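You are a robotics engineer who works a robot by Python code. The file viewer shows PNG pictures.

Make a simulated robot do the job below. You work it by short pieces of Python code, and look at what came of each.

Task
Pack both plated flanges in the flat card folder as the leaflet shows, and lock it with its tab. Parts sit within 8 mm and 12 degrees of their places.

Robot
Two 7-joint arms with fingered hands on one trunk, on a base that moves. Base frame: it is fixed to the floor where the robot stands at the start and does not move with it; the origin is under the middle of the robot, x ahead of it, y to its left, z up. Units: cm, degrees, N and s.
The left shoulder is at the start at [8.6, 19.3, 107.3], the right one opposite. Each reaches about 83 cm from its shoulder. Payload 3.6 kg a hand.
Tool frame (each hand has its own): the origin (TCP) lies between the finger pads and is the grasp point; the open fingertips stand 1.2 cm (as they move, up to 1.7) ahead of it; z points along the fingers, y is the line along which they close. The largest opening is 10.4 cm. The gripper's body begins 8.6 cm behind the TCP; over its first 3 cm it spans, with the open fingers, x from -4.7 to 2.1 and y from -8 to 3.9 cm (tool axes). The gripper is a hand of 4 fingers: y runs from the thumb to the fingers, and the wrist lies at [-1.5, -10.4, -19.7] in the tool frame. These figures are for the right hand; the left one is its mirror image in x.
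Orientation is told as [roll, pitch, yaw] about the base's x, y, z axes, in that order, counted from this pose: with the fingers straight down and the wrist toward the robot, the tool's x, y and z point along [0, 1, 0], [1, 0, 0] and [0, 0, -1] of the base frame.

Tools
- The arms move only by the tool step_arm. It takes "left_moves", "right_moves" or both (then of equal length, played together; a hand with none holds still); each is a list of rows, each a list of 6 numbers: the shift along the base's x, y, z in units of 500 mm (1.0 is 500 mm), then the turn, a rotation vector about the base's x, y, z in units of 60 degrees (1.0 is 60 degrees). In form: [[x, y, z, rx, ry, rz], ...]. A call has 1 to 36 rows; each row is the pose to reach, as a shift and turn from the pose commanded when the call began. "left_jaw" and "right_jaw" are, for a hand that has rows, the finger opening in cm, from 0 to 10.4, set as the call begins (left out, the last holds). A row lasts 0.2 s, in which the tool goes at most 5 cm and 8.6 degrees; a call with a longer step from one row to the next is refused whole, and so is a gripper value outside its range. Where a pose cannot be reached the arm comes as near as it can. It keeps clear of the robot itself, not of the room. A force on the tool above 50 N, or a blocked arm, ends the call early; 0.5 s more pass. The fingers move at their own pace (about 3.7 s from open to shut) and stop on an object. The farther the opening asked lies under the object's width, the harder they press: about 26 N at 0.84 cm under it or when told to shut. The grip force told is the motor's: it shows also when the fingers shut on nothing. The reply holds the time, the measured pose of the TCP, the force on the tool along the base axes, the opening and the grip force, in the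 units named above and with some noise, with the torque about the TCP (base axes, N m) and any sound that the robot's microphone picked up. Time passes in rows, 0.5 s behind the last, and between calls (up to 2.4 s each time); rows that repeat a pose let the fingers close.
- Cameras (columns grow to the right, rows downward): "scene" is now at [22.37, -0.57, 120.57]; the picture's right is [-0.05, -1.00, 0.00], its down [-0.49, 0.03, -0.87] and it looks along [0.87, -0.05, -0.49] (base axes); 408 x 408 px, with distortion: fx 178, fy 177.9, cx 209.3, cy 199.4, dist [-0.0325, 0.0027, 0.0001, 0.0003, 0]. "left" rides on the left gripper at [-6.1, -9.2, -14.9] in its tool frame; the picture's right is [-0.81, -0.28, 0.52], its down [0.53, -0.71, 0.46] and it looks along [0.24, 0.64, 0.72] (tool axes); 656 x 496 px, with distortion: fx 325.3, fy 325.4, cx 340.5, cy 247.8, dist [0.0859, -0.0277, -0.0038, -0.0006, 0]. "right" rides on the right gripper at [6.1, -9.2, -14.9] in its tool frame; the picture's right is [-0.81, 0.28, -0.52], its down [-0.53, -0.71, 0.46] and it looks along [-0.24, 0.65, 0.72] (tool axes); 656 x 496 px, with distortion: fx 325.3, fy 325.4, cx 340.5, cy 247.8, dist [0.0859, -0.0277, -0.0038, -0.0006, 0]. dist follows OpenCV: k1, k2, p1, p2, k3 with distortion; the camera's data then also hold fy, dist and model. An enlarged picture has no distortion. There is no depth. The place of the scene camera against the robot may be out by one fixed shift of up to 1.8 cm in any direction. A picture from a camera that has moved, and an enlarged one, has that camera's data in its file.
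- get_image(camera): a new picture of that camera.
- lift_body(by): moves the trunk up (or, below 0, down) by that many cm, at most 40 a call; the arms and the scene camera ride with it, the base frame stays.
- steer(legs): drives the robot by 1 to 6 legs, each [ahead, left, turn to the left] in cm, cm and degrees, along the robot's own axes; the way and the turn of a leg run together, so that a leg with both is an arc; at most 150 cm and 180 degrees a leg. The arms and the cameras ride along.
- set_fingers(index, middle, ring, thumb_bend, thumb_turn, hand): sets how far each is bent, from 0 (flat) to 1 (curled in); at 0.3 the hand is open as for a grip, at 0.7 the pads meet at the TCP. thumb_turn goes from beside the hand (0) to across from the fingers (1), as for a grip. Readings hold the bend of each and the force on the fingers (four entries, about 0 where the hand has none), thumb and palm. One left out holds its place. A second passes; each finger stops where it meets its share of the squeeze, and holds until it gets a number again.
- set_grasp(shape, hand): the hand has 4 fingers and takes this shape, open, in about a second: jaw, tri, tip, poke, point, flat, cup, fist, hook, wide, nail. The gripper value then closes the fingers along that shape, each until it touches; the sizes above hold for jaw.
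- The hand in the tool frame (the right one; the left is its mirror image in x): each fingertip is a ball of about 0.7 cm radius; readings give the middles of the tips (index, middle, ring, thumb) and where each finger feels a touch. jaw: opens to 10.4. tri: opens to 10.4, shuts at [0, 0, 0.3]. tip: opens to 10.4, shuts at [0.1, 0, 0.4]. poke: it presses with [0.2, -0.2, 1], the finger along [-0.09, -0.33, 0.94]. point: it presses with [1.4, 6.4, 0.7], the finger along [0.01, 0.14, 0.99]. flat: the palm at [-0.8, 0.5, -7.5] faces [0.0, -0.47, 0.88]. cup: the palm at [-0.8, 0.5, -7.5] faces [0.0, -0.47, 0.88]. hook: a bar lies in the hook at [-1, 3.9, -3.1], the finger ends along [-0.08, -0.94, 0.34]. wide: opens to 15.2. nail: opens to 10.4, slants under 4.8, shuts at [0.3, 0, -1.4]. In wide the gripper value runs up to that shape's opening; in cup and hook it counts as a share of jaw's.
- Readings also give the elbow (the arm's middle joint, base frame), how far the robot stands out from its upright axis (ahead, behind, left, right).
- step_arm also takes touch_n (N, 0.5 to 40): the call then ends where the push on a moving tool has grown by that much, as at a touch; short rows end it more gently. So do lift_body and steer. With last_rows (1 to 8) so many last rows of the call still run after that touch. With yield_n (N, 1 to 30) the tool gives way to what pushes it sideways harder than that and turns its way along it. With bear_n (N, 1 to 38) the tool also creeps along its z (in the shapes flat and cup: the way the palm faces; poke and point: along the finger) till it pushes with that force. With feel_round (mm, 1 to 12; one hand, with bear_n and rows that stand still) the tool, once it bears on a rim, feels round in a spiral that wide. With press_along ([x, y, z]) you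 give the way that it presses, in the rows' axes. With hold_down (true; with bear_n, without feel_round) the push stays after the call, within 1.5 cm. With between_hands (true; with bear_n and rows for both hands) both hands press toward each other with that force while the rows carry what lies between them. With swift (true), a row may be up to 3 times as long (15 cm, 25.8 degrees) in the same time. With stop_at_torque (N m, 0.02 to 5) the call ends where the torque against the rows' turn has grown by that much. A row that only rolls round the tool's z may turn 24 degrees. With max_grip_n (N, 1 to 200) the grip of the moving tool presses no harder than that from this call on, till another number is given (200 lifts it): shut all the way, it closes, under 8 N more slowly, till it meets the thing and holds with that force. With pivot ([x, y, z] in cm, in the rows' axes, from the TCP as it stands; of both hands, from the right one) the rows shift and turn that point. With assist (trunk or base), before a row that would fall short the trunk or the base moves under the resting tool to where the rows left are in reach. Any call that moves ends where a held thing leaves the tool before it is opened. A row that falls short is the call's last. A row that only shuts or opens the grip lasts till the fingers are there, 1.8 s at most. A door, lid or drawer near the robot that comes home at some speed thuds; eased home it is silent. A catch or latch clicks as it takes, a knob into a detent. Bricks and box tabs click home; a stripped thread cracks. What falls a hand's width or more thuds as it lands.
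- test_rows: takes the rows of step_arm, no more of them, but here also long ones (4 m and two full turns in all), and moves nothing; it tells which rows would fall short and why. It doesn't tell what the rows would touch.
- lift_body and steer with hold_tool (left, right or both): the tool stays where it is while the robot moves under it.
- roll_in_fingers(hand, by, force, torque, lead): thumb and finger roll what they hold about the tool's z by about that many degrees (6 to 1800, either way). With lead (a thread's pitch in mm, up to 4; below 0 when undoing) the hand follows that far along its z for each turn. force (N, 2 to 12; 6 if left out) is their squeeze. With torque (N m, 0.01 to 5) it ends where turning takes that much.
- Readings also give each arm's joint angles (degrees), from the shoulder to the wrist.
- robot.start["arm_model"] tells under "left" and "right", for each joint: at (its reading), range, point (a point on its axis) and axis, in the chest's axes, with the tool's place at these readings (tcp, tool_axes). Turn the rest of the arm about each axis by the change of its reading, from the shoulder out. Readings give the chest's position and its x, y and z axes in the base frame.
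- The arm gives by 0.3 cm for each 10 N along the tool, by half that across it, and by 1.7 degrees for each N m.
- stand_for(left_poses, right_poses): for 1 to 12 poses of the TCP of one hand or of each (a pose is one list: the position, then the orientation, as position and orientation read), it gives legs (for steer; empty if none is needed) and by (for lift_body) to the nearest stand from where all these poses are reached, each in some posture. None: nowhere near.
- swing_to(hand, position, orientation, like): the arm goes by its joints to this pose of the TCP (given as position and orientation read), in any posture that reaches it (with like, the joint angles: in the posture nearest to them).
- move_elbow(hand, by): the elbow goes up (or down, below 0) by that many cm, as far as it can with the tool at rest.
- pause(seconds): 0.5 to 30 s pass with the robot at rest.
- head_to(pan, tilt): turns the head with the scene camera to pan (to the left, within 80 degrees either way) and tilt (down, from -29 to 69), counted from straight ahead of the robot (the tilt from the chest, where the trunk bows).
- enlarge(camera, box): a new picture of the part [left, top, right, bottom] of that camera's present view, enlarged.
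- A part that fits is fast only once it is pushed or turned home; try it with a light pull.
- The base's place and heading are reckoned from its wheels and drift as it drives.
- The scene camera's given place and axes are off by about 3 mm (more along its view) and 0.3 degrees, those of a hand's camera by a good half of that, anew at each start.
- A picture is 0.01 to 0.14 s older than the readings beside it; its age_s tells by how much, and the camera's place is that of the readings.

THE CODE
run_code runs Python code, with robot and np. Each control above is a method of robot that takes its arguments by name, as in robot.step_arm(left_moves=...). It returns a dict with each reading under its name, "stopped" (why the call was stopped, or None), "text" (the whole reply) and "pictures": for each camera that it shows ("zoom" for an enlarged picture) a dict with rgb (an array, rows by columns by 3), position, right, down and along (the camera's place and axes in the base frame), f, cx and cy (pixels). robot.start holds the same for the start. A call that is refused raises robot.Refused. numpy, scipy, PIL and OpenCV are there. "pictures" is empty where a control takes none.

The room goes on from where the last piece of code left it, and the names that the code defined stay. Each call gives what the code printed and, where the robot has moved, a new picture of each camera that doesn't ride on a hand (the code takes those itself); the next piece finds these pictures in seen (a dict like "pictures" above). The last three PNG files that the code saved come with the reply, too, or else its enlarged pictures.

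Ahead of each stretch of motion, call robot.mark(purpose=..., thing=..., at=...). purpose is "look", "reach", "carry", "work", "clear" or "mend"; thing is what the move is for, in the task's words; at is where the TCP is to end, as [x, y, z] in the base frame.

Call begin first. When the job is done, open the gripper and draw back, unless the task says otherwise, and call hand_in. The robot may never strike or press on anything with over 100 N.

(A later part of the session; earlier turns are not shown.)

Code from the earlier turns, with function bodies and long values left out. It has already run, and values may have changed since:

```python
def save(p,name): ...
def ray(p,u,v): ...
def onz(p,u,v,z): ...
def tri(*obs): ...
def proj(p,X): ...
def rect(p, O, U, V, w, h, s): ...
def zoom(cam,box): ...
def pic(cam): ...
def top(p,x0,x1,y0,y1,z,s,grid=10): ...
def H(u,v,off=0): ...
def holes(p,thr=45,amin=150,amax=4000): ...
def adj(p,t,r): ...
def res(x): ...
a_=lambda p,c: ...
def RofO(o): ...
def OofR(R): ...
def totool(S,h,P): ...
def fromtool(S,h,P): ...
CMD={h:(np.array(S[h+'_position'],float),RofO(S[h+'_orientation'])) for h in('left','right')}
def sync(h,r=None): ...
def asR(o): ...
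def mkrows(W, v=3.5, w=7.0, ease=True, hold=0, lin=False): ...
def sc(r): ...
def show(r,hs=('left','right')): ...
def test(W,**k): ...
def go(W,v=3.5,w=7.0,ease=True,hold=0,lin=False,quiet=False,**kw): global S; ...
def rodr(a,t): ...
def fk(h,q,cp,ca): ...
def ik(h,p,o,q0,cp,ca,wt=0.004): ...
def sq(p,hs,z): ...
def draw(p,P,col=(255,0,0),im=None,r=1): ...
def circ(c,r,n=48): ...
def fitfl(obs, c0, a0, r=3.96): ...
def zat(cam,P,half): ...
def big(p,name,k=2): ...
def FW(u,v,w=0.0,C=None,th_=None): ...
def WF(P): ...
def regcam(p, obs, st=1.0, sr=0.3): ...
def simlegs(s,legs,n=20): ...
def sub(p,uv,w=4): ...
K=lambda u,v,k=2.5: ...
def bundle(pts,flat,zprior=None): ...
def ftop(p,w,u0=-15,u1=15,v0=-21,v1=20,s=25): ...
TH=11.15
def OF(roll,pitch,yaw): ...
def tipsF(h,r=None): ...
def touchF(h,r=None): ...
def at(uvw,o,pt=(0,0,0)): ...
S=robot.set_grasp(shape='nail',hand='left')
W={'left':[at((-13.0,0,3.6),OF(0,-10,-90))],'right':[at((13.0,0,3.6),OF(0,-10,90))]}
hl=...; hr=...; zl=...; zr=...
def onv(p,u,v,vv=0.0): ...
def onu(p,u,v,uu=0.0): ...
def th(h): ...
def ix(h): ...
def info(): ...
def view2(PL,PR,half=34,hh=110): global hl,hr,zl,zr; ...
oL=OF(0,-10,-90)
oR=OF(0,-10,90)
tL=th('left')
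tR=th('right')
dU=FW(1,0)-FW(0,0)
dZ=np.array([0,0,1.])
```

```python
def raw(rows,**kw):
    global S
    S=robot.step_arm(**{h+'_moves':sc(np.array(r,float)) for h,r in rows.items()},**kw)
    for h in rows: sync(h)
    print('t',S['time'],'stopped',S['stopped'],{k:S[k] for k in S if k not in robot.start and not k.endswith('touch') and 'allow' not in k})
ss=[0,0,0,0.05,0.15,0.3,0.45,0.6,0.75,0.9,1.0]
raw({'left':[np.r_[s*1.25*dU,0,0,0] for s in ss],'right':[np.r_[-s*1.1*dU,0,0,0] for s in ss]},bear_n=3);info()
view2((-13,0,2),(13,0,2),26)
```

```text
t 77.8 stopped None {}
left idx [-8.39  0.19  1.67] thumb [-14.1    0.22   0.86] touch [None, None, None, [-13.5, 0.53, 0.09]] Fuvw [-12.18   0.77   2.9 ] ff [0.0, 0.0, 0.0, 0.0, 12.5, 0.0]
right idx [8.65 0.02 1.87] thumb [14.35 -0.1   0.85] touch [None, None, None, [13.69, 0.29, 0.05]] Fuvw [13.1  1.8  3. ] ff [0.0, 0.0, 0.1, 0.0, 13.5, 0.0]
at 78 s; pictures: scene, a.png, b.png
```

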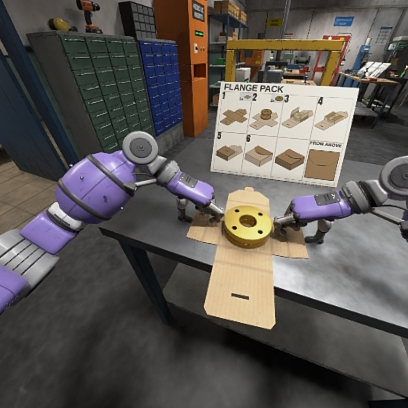

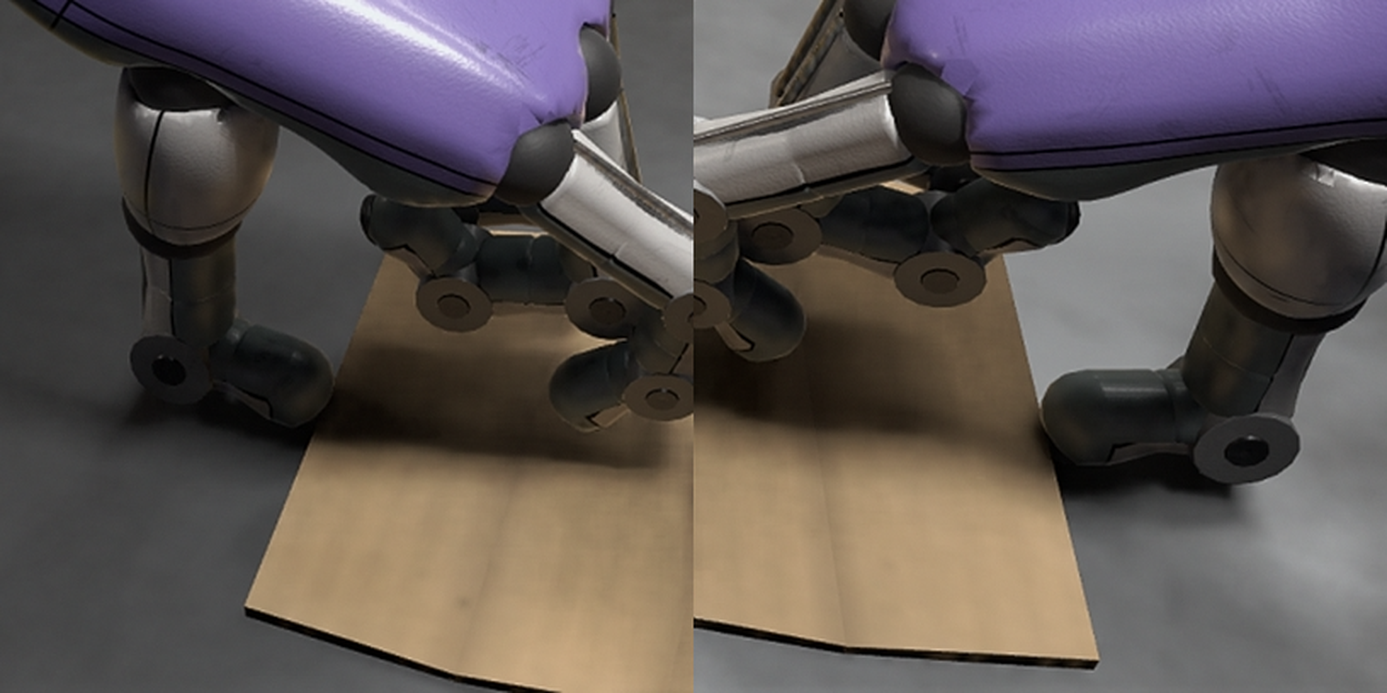

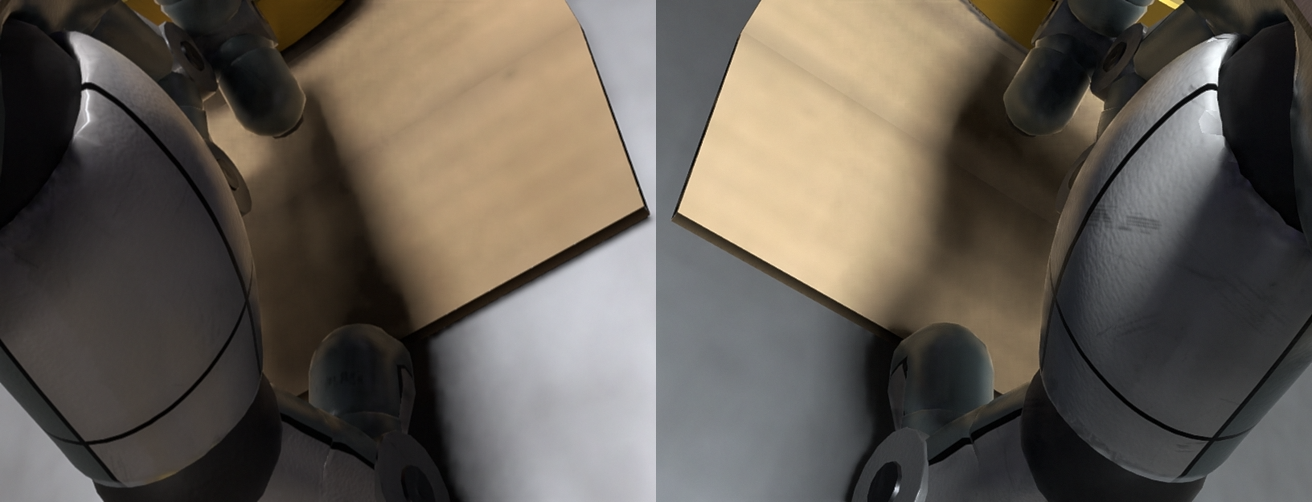

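```python
an=np.radians([2,4.5,7.5,11,14.5,18])
raw({'left':[np.r_[7.8*(1-np.cos(a))*dU+7.8*np.sin(a)*dZ,0,0,0] for a in an],'right':[np.r_[-7.8*(1-np.cos(a))*dU+7.8*np.sin(a)*dZ,0,0,0] for a in an]});info()
view2((-11,-1,2),(11,-1,2),34)
```

```text
t 79.5 stopped None {}
left idx [-7.49 -0.07  3.96] thumb [-12.66  -0.24   3.55] touch [] Fuvw [ 0.59 -0.12 -0.4 ] ff [0.0, 0.0, 0.0, 0.1, 0.0, 0.0]
right idx [ 7.67 -0.18  4.14] thumb [12.57 -0.5   3.67] touch [] Fuvw [-0.37  0.69  0.1 ] ff [0.0, 0.1, 0.0, 0.1, 0.0, 0.0]
at 80 s; pictures: scene, a.png, b.png
```

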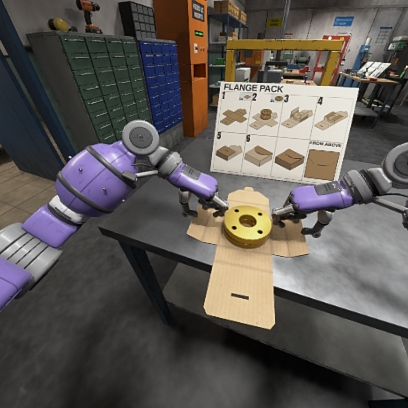

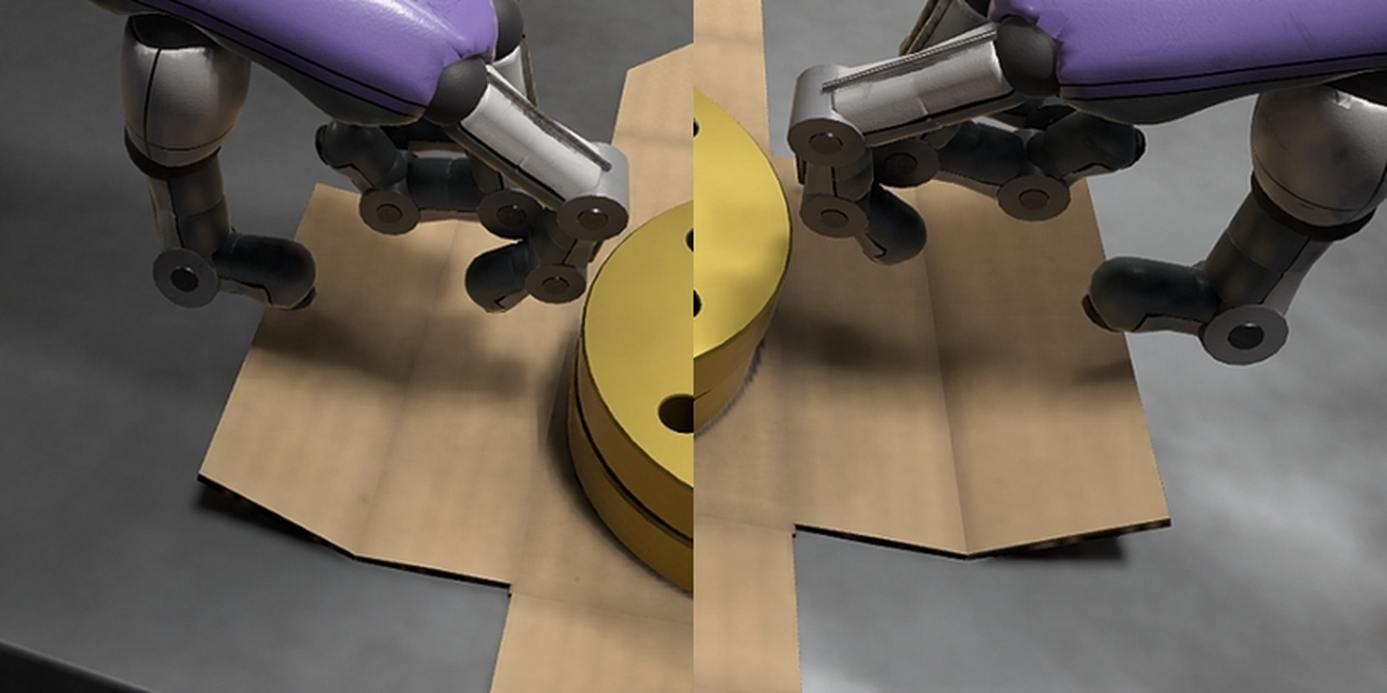

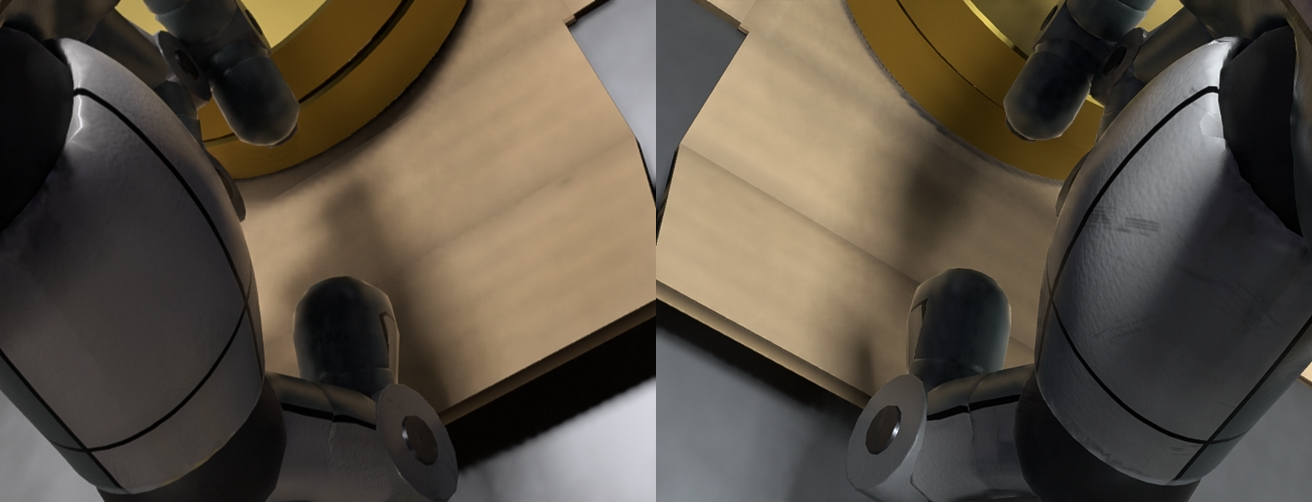

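```python
def ZL(u,v,k=1.7): return (a_(zl,'s'),)+K(u,v,k)
def ZR(u,v,k=1.7): return (a_(zr,'s'),)+K(u-408*k,v,k)
print(onv(*ZL(198,472),-5.0),onv(*ZL(355,556),-5.7),onv(*ZL(510,584),-5.7))
print(onv(*ZR(1171,519),-5.0),onv(*ZR(968,554),-5.7),onv(*ZR(795,524),-5.7))
```

```text
[-13.45  -5.     1.37] [-9.62 -5.7   0.29] [-6.08 -5.7   0.3 ]
[13.14 -5.    1.85] [ 9.48 -5.7   0.37] [ 5.93 -5.7   0.31]
at 80 s; pictures: none, as the robot has not moved
```

```python
def fp(f1,ang,d,off=0.82,h1=5.75,L=3.8):
    a=np.radians(f1);b=np.radians(ang)
    return (h1+L*np.cos(a)+d*np.cos(b)+off*np.sin(b),0.16+L*np.sin(a)+d*np.sin(b)-off*np.cos(b))
oL=OF(0,-12,-90);oR=OF(0,-12,90);tL=np.array([-0.1,-2.65,-1.5]);tR=np.array([0.1,-2.6,-1.5])
print(S['left_fingertips'],S['right_fingertips'])
robot.mark(purpose='work',thing='right side wall of the card folder',at=list(FW(3,-1,6)))
W={'left':[at((-15.6,-0.8,3.3),oL,tL),at((-16.6,-1.5,2.2),oL,tL),at((-16.8,-1.8,1.8),oL,tL)],'right':[at((14.4,-1,3.2),oR,tR),at((14.7,-1.8,1.6),oR,tR),at((14.0,-2,1.0),oR,tR)]}
go(W,v=1.1,quiet=True);info()
path=[fp(0,30,3.5),fp(15,45,3.4),fp(30,58,3.3),fp(45,71,3.2)]
go({'right':[at((u,-2+0.3*i,z),oR,tR) for i,(u,z) in enumerate(path)]},v=0.8,quiet=True);info()
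view2((-11,-1,2),(8,-1,4),34)
```

```text
[[-0.29, 2.67, -1.38], [0.9, -0.43, -4.76], [2.51, -0.72, -5.61], [-0.47, -2.49, -1.85]] [[0.16, 2.65, -1.38], [-0.92, -0.4, -4.73], [-2.46, -0.73, -5.5], [0.5, -2.26, -1.76]]
left idx [-11.57  -1.82   2.9 ] thumb [-16.99  -1.73   1.93] touch [] Fuvw [ 0.23  0.16 -0.2 ] ff [0.0, 0.0, 0.0, 0.1, 0.0, 0.0]
right idx [ 9.02 -2.04  1.82] thumb [14.36 -1.99  0.83] touch [] Fuvw [ 0.8  -0.06 -0.2 ] ff [0.0, 0.1, 0.1, 0.0, 0.0, 0.0]
left idx [-11.54  -1.82   2.91] thumb [-16.97  -1.72   1.95] touch [] Fuvw [ 0.43 -0.39 -0.1 ] ff [0.0, 0.0, 0.0, 0.0, 0.0, 0.0]
right idx [ 5.22 -1.2   6.56] thumb [10.53 -1.42  5.54] touch [None, None, None, [9.97, -1.35, 5.64]] Fuvw [ 0.69 -0.14 -1.  ] ff [0.0, 0.1, 0.0, 0.0, 1.6, 0.1]
at 83 s; pictures: scene, a.png, b.png
```

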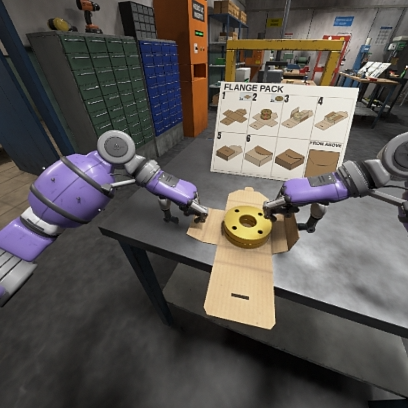

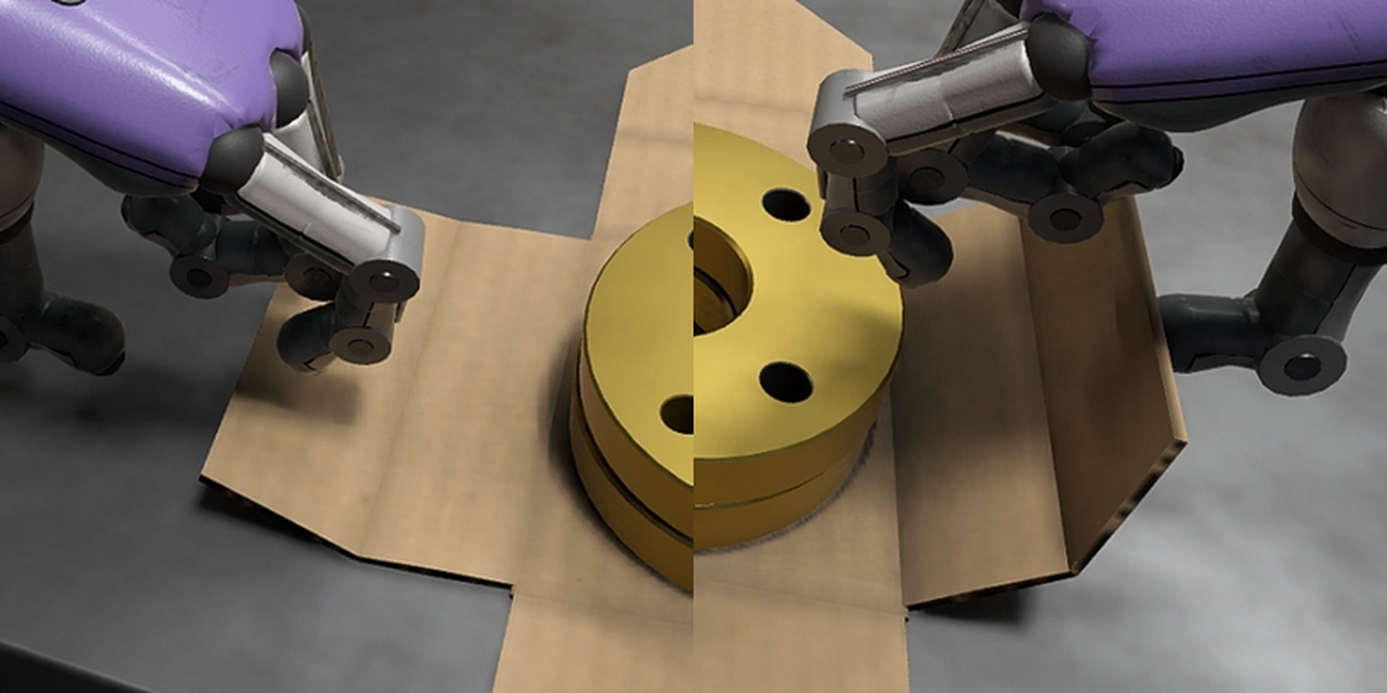

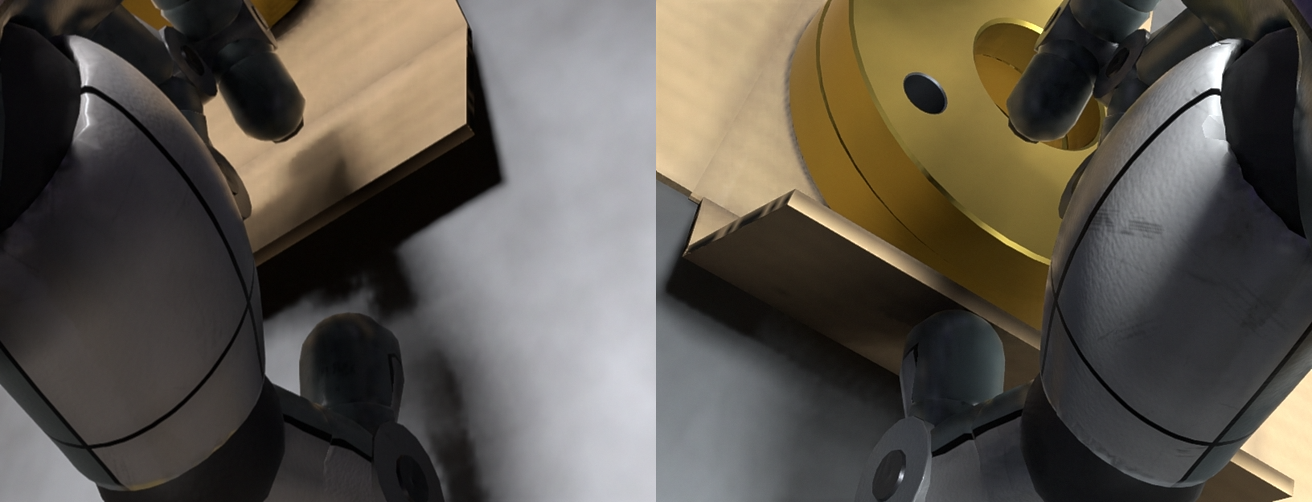

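```python
print(onv(*ZR(1182,440),-5.0),onv(*ZR(1075,570),-5.65),onv(*ZR(907,607),-5.65),S['right_fingertips'])
tR=th('right')
path=[fp(55,90,3.2,0.8),fp(72,105,3.2,0.85),fp(91,123,3.1,1.0)]
go({'right':[at((u,-1.2+0.3*i,z),oR,tR) for i,(u,z) in enumerate(path)]},v=0.8,quiet=True);info()
view2((-11,-1,2),(4,-1,5),34)
```

```text
[ 9.77 -5.    6.26] [ 8.76 -5.65  2.56] [ 5.96 -5.65  0.28] [[0.16, 2.65, -1.38], [-0.92, -0.4, -4.73], [-2.46, -0.73, -5.5], [0.37, -2.75, -1.48]]
left idx [-11.55  -1.81   2.91] thumb [-16.98  -1.72   1.95] touch [] Fuvw [ 0.59 -0.63 -0.3 ] ff [0.0, 0.0, 0.1, 0.0, 0.1, 0.0]
right idx [-0.42 -0.53  8.06] thumb [ 4.98 -0.73  7.13] touch [None, None, None, [4.13, -0.48, 6.52]] Fuvw [ 0.65  0.18 -0.1 ] ff [0.0, 0.2, 0.0, 0.0, 1.2, 0.0]
at 85 s; pictures: scene, a.png, b.png
```

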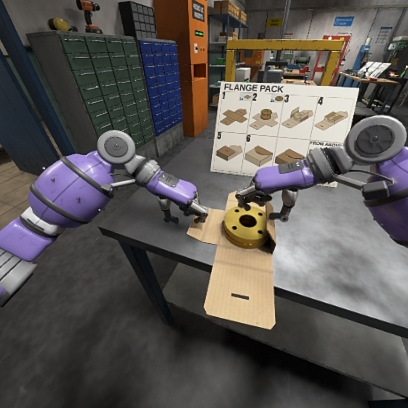

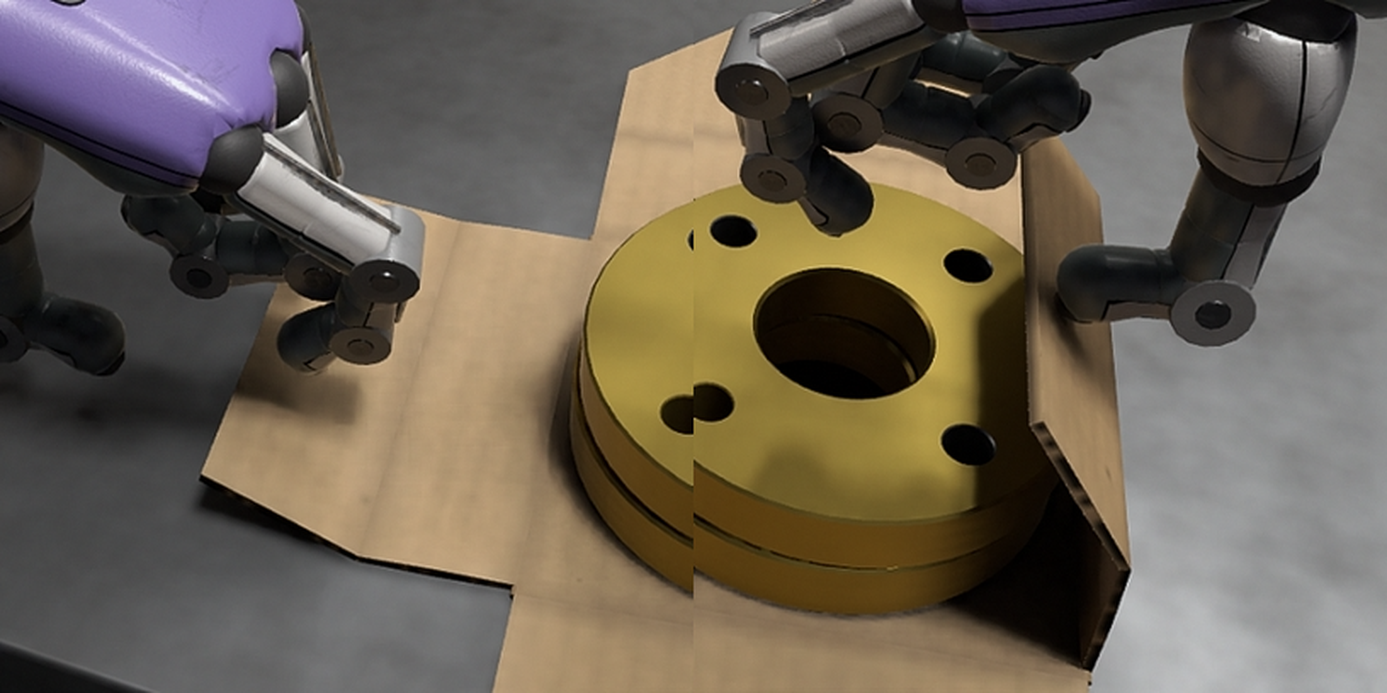

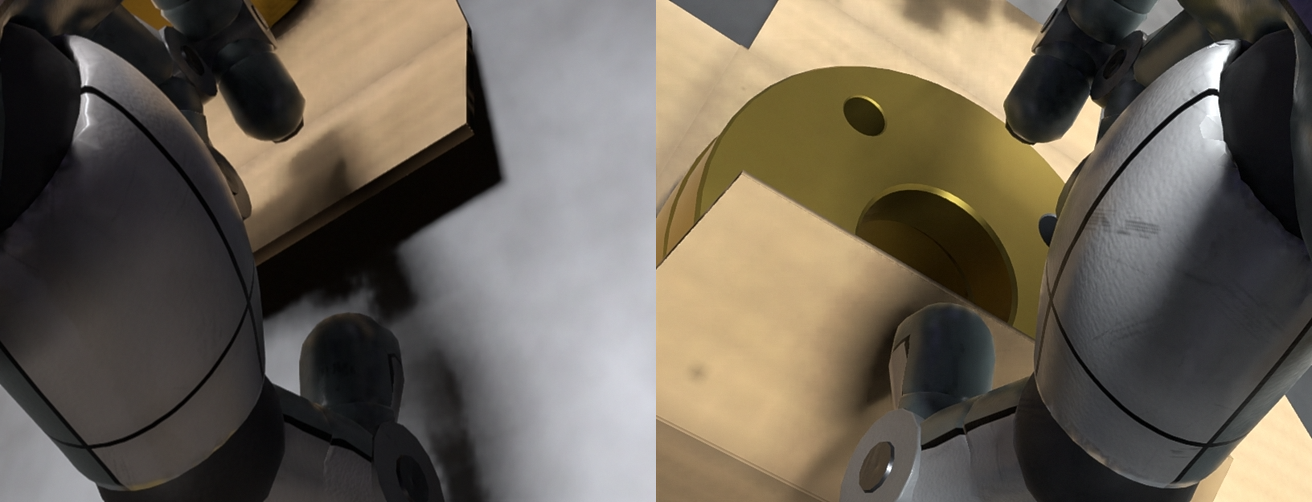

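```python
print(onv(*ZR(1037,424),-5.0),onv(*ZR(1124,570),-5.65),onv(*ZR(1088,665),-5.65),S['right_fingertips'])
tR=th('right')
robot.mark(purpose='work',thing='right side flap of the card folder',at=list(FW(0,0,4)))
path=[(3.9,7.0),(3.0,6.3),(2.65,5.5),(2.6,4.75)]
go({'right':[at((u,-0.4,z),oR,tR) for i,(u,z) in enumerate(path)]},v=0.6,quiet=True,touch_n=8);print(S['stopped']);info()
view2((-11,-1,2),(3,-1,4),34)
```

```text
[ 3.51 -5.    6.97] [ 5.82 -5.65  3.84] [ 5.87 -5.65  0.49] [[0.16, 2.65, -1.38], [-0.92, -0.4, -4.73], [-2.46, -0.73, -5.5], [0.35, -2.82, -1.57]]
None
left idx [-11.56  -1.82   2.91] thumb [-16.99  -1.73   1.95] touch [] Fuvw [-0.57 -0.3   0.3 ] ff [0.0, 0.1, 0.0, 0.0, 0.0, 0.0]
right idx [-2.69 -0.27  5.75] thumb [ 2.58 -0.26  4.83] touch [None, None, None, [2.72, 0.04, 4.07]] Fuvw [-1.02  0.51  2.5 ] ff [0.1, 0.0, 0.0, 0.0, 2.8, 0.0]
at 87 s; pictures: scene, a.png, b.png
```

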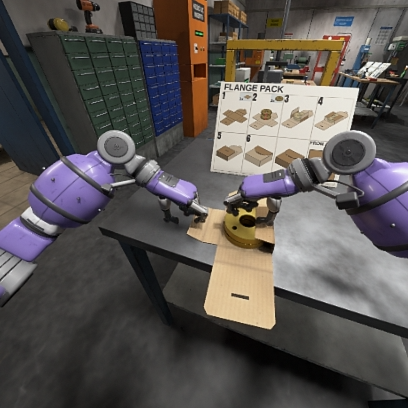

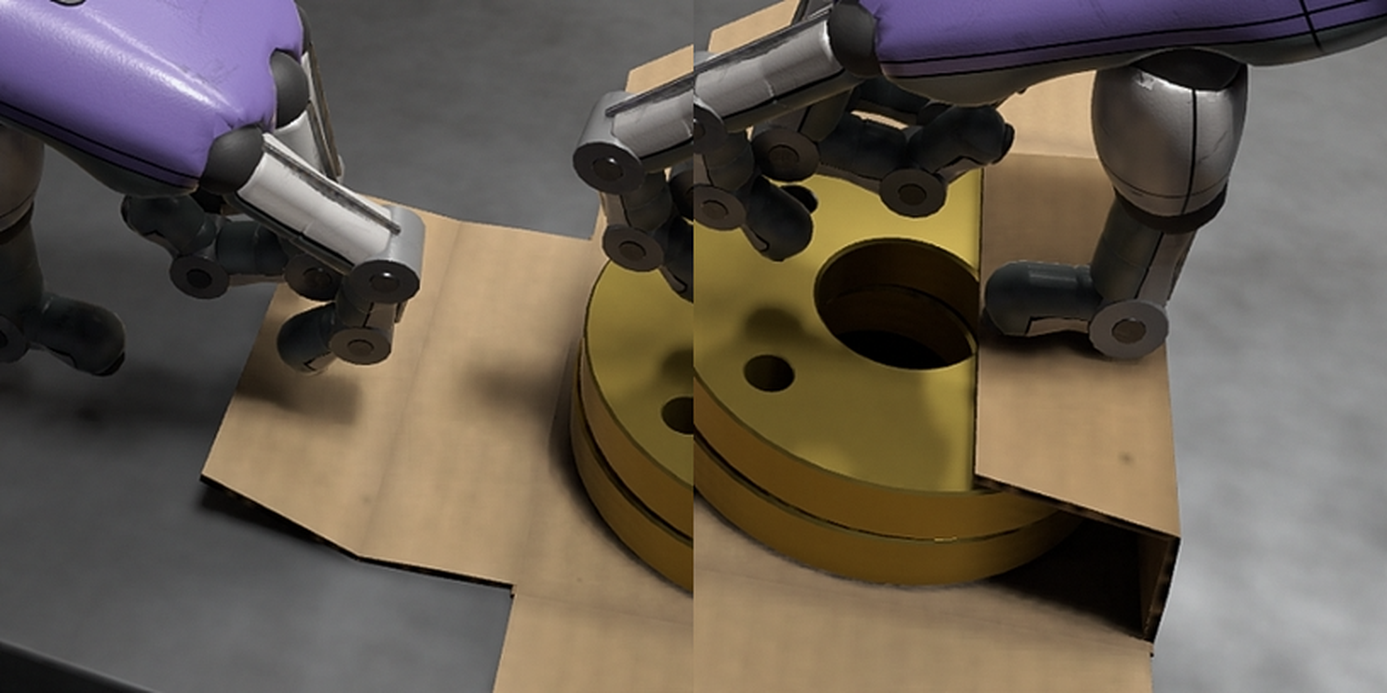

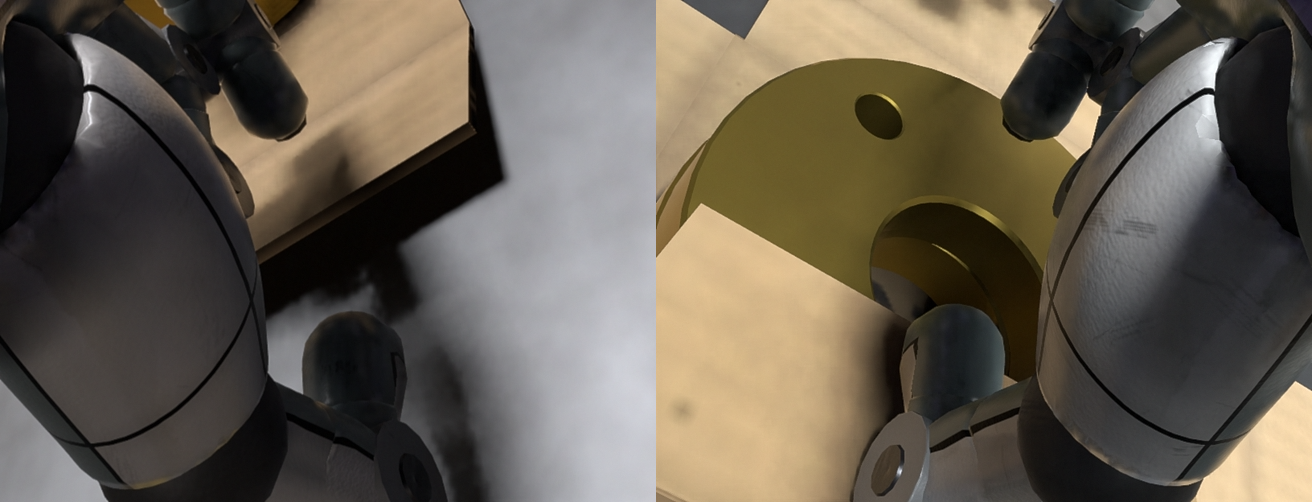

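```python
print(onv(*ZR(976,474),-5.0),onv(*ZR(1180,538),-5.65),onv(*ZR(1152,640),-5.65))
tR=th('right')
go({'right':[(CMD['right'][0]-0.3*dU-0.45*dZ,None)]},v=0.2,quiet=True,ease=False);info()
view2((-11,-1,2),(3,-1,4),34);zr0=zr
robot.mark(purpose='clear',thing='right side flap of the card folder',at=list(FW(15,-1,8)))
tL=th('left')
go({'right':[at((4.3,-0.5,7.4),oR,tR),at((10,-0.5,8.8),oR,tR),at((18,-1,8.8),oR,tR)],'left':[at((-16.6,-1.8,1.6),oL,tL),at((-15.6,-2,1.1),oL,tL),at((-14.3,-2,0.88),oL,tL)]},v=2,quiet=True);info()
view2((-11,-1,2),(3,-1,4),34);big(zr0,'c.png',1.7)
```

```text
[ 1.67 -5.    3.96] [ 5.7  -5.65  3.86] [ 5.95 -5.65  0.34]
left idx [-11.55  -1.84   2.92] thumb [-16.98  -1.74   1.96] touch [] Fuvw [0.29 0.45 0.6 ] ff [0.1, 0.0, 0.1, 0.0, 0.1, 0.1]
right idx [-2.95 -0.06  5.67] thumb [ 2.49 -0.32  4.65] touch [None, None, None, [2.52, -0.05, 3.78]] Fuvw [2.08 1.22 6.3 ] ff [0.1, 0.0, 0.1, 0.0, 6.9, 0.1]
left idx [-9.01 -2.03  1.89] thumb [-14.43  -1.94   0.93] touch [] Fuvw [0.29 0.45 0.1 ] ff [0.0, 0.0, 0.1, 0.1, 0.0, 0.0]
right idx [13.01 -0.93  9.92] thumb [18.38 -0.96  8.92] touch [] Fuvw [ 0.39  0.43 -0.3 ] ff [0.0, 0.0, 0.1, 0.0, 0.0, 0.0]
at 91 s; pictures: scene, a.png, b.png, c.png
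```

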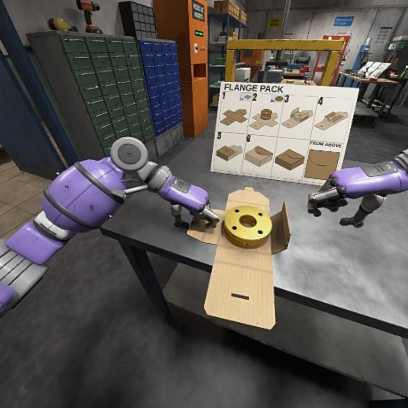

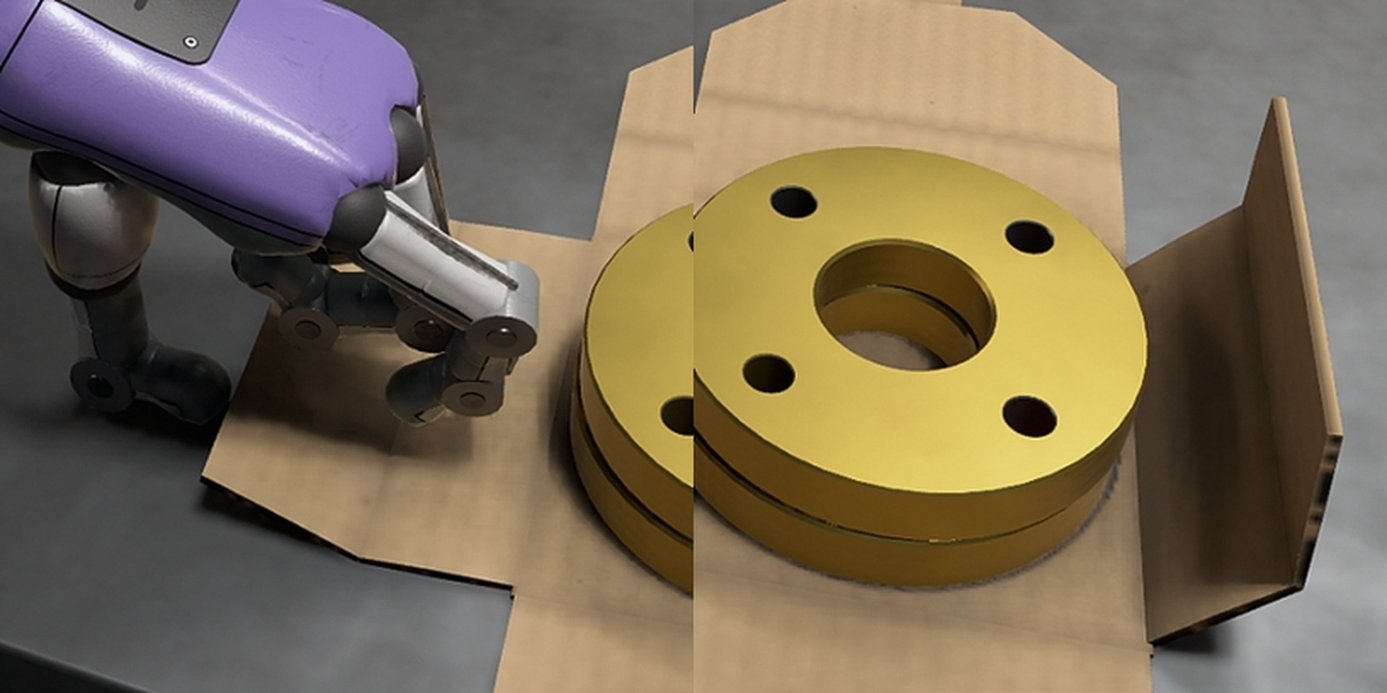

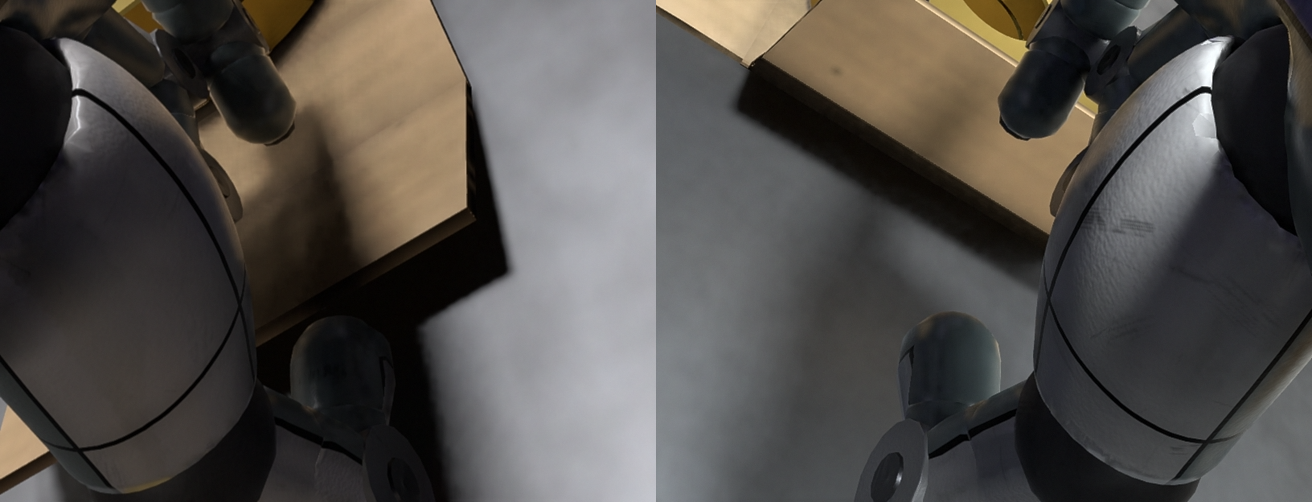

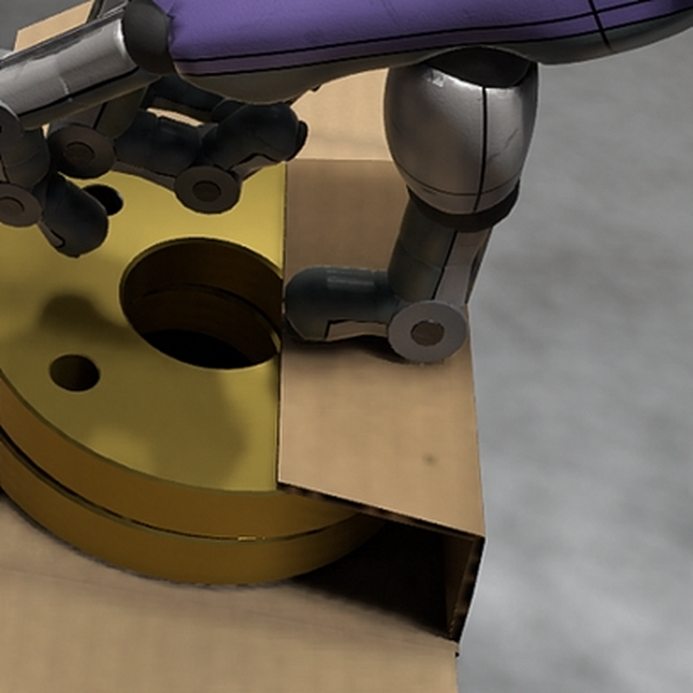

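```python
a,b,c=onv(*ZR(1336,436),-5.0),onv(*ZR(1296,586),-5.65),onv(*ZR(1150,641),-5.65);print(a,b,c)
print(np.degrees(np.arctan2(b[2]-c[2],b[0]-c[0])),np.degrees(np.arctan2(a[2]-b[2],a[0]-b[0])))
print(S['chest position'],WF(S['chest position']),WF(pic('scene')['position']))
```

```text
[ 7.9  -5.    6.94] [ 8.15 -5.65  3.08] [ 5.92 -5.65  0.37]
50.5240449960408 93.69934703969732
[97.01, -69.21, 108.61] [  0.11 -44.45  24.56] [ -2.15 -30.02  34.81]
at 91 s; pictures: none, as the robot has not moved
```

```python
cp=np.array(S['chest position']);ca=S['chest axes'];q=np.array(S['right_joint angles']);pk=np.array([0.25,0,0.35])
for P,o in [((10,-18,4),(50,0,10)),((4.2,-17,-1.5),(75,0,-25)),((4.2,-17,-1.5),(70,-20,-15)),((4.2,-13.7,7.8),(70,-10,-20)),((4.2,-6,11),(65,-10,-20)),((4,-0.5,5.2),(60,-10,-15)),((1,-2,5.2),(55,-10,-15))]:
    p,o_=at(P,OF(*o),pk);q,e,el=ik('right',p,o_,q,cp,ca);J=fk('right',q,cp,ca)[2];R=RofO(o_)
    print(P,o,q.round(),round(e,2),'elbow',WF(el).round(),'wrist',WF(J[5]).round(),'dir',WF(FW(0,0)+R@[-0.09,-0.33,0.94]))
q=np.array(S['left_joint angles'])
for P,o,pt in [((0,4,5),(0,0,-90),(0,0,0)),((0,4,5),(12,0,-90),(0,0,0)),((0,4,5),(-12,0,-90),(0,0,0)),((0,18.8,0.8),(0,10,0),(0,2.65,-1.4)),((0,18.8,0.8),(0,10,-20),(0,2.65,-1.4)),((0,8,10),(0,10,-20),(0,2.65,-1.4)),((0,1.5,5.5),(0,10,-20),(0,2.65,-1.4)),((0,1.5,5.5),(0,10,-70),(0,2.65,-1.4))]:
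    p,o_=at(P,OF(*o),pt);q,e,el=ik('left',p,o_,q,cp,ca);J=fk('left',q,cp,ca)[2]
    print(P,o,q.round(),round(e,2),'elbow',WF(el).round(),'wrist',WF(J[5]).round())
test({'right':[at((14,-12,8),OF(30,-12,42),pk),at((10.5,-17.5,3),OF(62,-12,-8),pk),at((9,-17.5,-1.5),OF(72,-12,-18),pk)]})
```

```text
(10, -18, 4) (50, 0, 10) [ 69.  93. -60. 144.  93. -14.  42.] 2.06 elbow [ 51. -40.  23.] wrist [ 30. -23.  14.] dir [-0.59 -0.44 -0.67]
(4.2, -17, -1.5) (75, 0, -25) [ 47.  63. -83. 144. 116.  56.  -6.] 0.87 elbow [ 46. -38.   7.] wrist [ 18. -35.   1.] dir [-0.94  0.07 -0.33]
(4.2, -17, -1.5) (70, -20, -15) [ 48.  67. -82. 141. 104.  48. -12.] 0.0 elbow [ 47. -38.   9.] wrist [ 20. -33.  -0.] dir [-0.87  0.06 -0.49]
(4.2, -13.7, 7.8) (70, -10, -20) [ 59.  70. -75. 144. 117.  41.  -2.] 4.8 elbow [ 48. -36.  12.] wrist [ 21. -27.   5.] dir [-0.89  0.05 -0.46]
(4.2, -6, 11) (65, -10, -20) [ 120.   67. -109.  144.  164.   45.  -16.] 2.64 elbow [ 47. -28.  21.] wrist [ 20. -20.  14.] dir [-0.85  0.05 -0.53]
(4, -0.5, 5.2) (60, -10, -15) [ 127.   58. -121.  135.  164.   47.  -14.] 0.01 elbow [ 44. -24.  23.] wrist [ 19. -17.  12.] dir [-0.8  -0.02 -0.6 ]
(1, -2, 5.2) (55, -10, -15) [ 151.   35. -147.  138.  164.   61.    9.] 0.39 elbow [ 36. -18.  33.] wrist [ 15. -18.  13.] dir [-0.75 -0.03 -0.66]
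(0, 4, 5) (0, 0, -90) [102.  21. -51.  82.  87. -86. -38.] 0.01 elbow [-28. -15.  14.] wrist [-10.   5.  25.]
(0, 4, 5) (12, 0, -90) [ 97.  24. -49.  94.  77. -82. -37.] 0.0 elbow [-30. -16.  12.] wrist [-10.   1.  25.]
(0, 4, 5) (-12, 0, -90) [106.  16. -53.  67.  94. -92. -40.] 0.0 elbow [-26. -13.  15.] wrist [-10.  10.  24.]
(0, 18.8, 0.8) (0, 10, 0) [108.   6. -63.  59.  44. -83.  45.] 0.0 elbow [-20. -13.  16.] wrist [-2.  9. 21.]
(0, 18.8, 0.8) (0, 10, -20) [107.   9. -60.  59.  51. -78.  22.] 0.0 elbow [-22. -13.  16.] wrist [-5. 10. 21.]
(0, 8, 10) (0, 10, -20) [ 105.   16.  -50.   94.   51. -103.   37.] 0.0 elbow [-26. -13.  15.] wrist [-5. -1. 30.]
(0, 1.5, 5.5) (0, 10, -20) [  94.   19.  -50.  111.   47. -108.   45.] 0.0 elbow [-27. -16.  10.] wrist [-5. -7. 26.]
(0, 1.5, 5.5) (0, 10, -70) [ 94.  21. -44.  98.  68. -98. -11.] 0.0 elbow [-29. -16.  11.] wrist [-10.  -0.  26.]
24 rows: right hand would fall short: row 15, 16, 17, 18, 19, 20, 21, 22, 23, 24 (row 15: joint 4 at its end (1 is at the shoulder); short by 1.5 cm and 8.0 degrees; another posture of the arm reaches the last pose; with assist the robot looks for a place from which the rows are in reach)
right fingertips at the last pose, as now bent (base frame): [[102.6, -38.7, 83.5], [105.7, -42.2, 82.9], [107.0, -42.3, 81.5], [102.1, -44.1, 82.4]]
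at 91 s; pictures: scene
```

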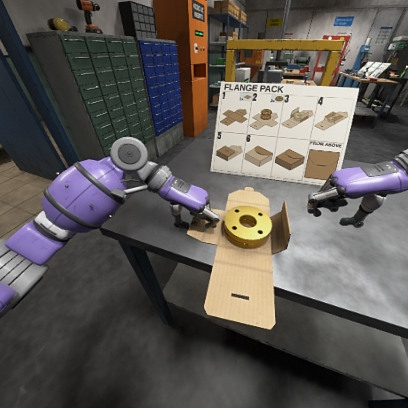

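```python
iR=np.array([0.08,5.81,0.22]);q=np.array(S['right_joint angles'])
for P,o in [((8,-18,-1.8),(0,-15,80)),((4.5,-18,-2),(0,-15,80)),((4.5,-14,8),(0,-15,80)),((4.2,-6,11),(0,-15,75)),((4,-0.5,5.2),(0,-12,65)),((3,-3,5.2),(0,-12,50))]:
    p,o_=at(P,OF(*o),iR);q,e,el=ik('right',p,o_,q,cp,ca);print(P,o,q.round(),round(e,2),WF(el).round())
tL=np.array([-0.25,-2.8,-1.5]);print(th('left'))
pL=[(-14.7,0,1.05),(-14.5,3.0,0.95),(-13.7,3.7,0.9),(-12.9,3.7,1.15)]+[(-u,3.7,z) for u,z in [fp(15,45,3.3),fp(30,58,3.3),fp(45,73,3.2),fp(58,90,3.1)]]
oR=OF(0,-15,80)
pR=[(11,-4,9.5),(10.5,-8,9),(10,-11,8),(9.5,-13.5,7),(9,-16,5.5),(8.6,-17.5,3.5),(8.3,-18,1),(8,-18,-1.5)]
yR=[88,86,84,82,80,80,80,80]
W={'left':[at(p,oL,tL) for p in pL],'right':[at(p,OF(0,-15,y),iR) for p,y in zip(pR,yR)]}
robot.mark(purpose='work',thing='left side wall of the card folder',at=list(FW(-6,3.7,6)))
if test(W,v=1.2,ease=False):
    go(W,v=1.2,ease=False,right_jaw=10.4,quiet=True);print(S['stopped']);info()
    view2((-7,1,4),(8,-16,2),38)
```

```text
(8, -18, -1.8) (0, -15, 80) [ 58.  85. -47. 139. 105. -35. -46.] 0.01 [ 50. -38.  20.]
(4.5, -18, -2) (0, -15, 80) [ 62.  77. -50. 141.  90. -39. -31.] 0.0 [ 49. -36.  16.]
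(4.5, -14, 8) (0, -15, 80) [ 80.  72. -42. 138. 104. -54. -24.] 0.0 [ 48. -33.  17.]
(4.2, -6, 11) (0, -15, 75) [ 92.  62. -47. 124. 103. -61. -20.] 0.0 [ 46. -27.  16.]
(4, -0.5, 5.2) (0, -12, 65) [ 91.  58. -54. 120.  87. -56. -11.] 0.0 [ 44. -26.  15.]
(3, -3, 5.2) (0, -12, 50) [ 87.  59. -53. 136.  62. -60.  23.] 0.0 [ 45. -27.  14.]
[-0.19 -2.84 -1.55]
21 rows: every row is in reach
left fingertips at the last pose, as now bent (base frame): [[84.4, -22.5, 91.6], [80.5, -22.1, 94.2], [79.8, -20.6, 94.9], [79.1, -23.5, 90.5]]
right fingertips at the last pose, as now bent (base frame): [[103.2, -41.8, 83.2], [107.0, -40.6, 85.6], [107.5, -39.0, 86.3], [108.5, -41.7, 81.9]]
None
left idx [-3.27  3.64  7.59] thumb [-8.66  3.46  6.67] touch [None, None, None, [-7.98, 3.6, 6.39]] Fuvw [-0.16  1.25  0.2 ] ff [0.0, 0.1, 0.1, 0.0, 1.2, 0.0]
right idx [  8.56 -18.01  -1.71] thumb [ 19.47 -20.05  -4.41] touch [] Fuvw [-0.27 -0.35 -1.2 ] ff [0.0, 0.1, 0.0, 0.1, 0.0, 0.1]
at 100 s; pictures: scene, a.png, b.png
```

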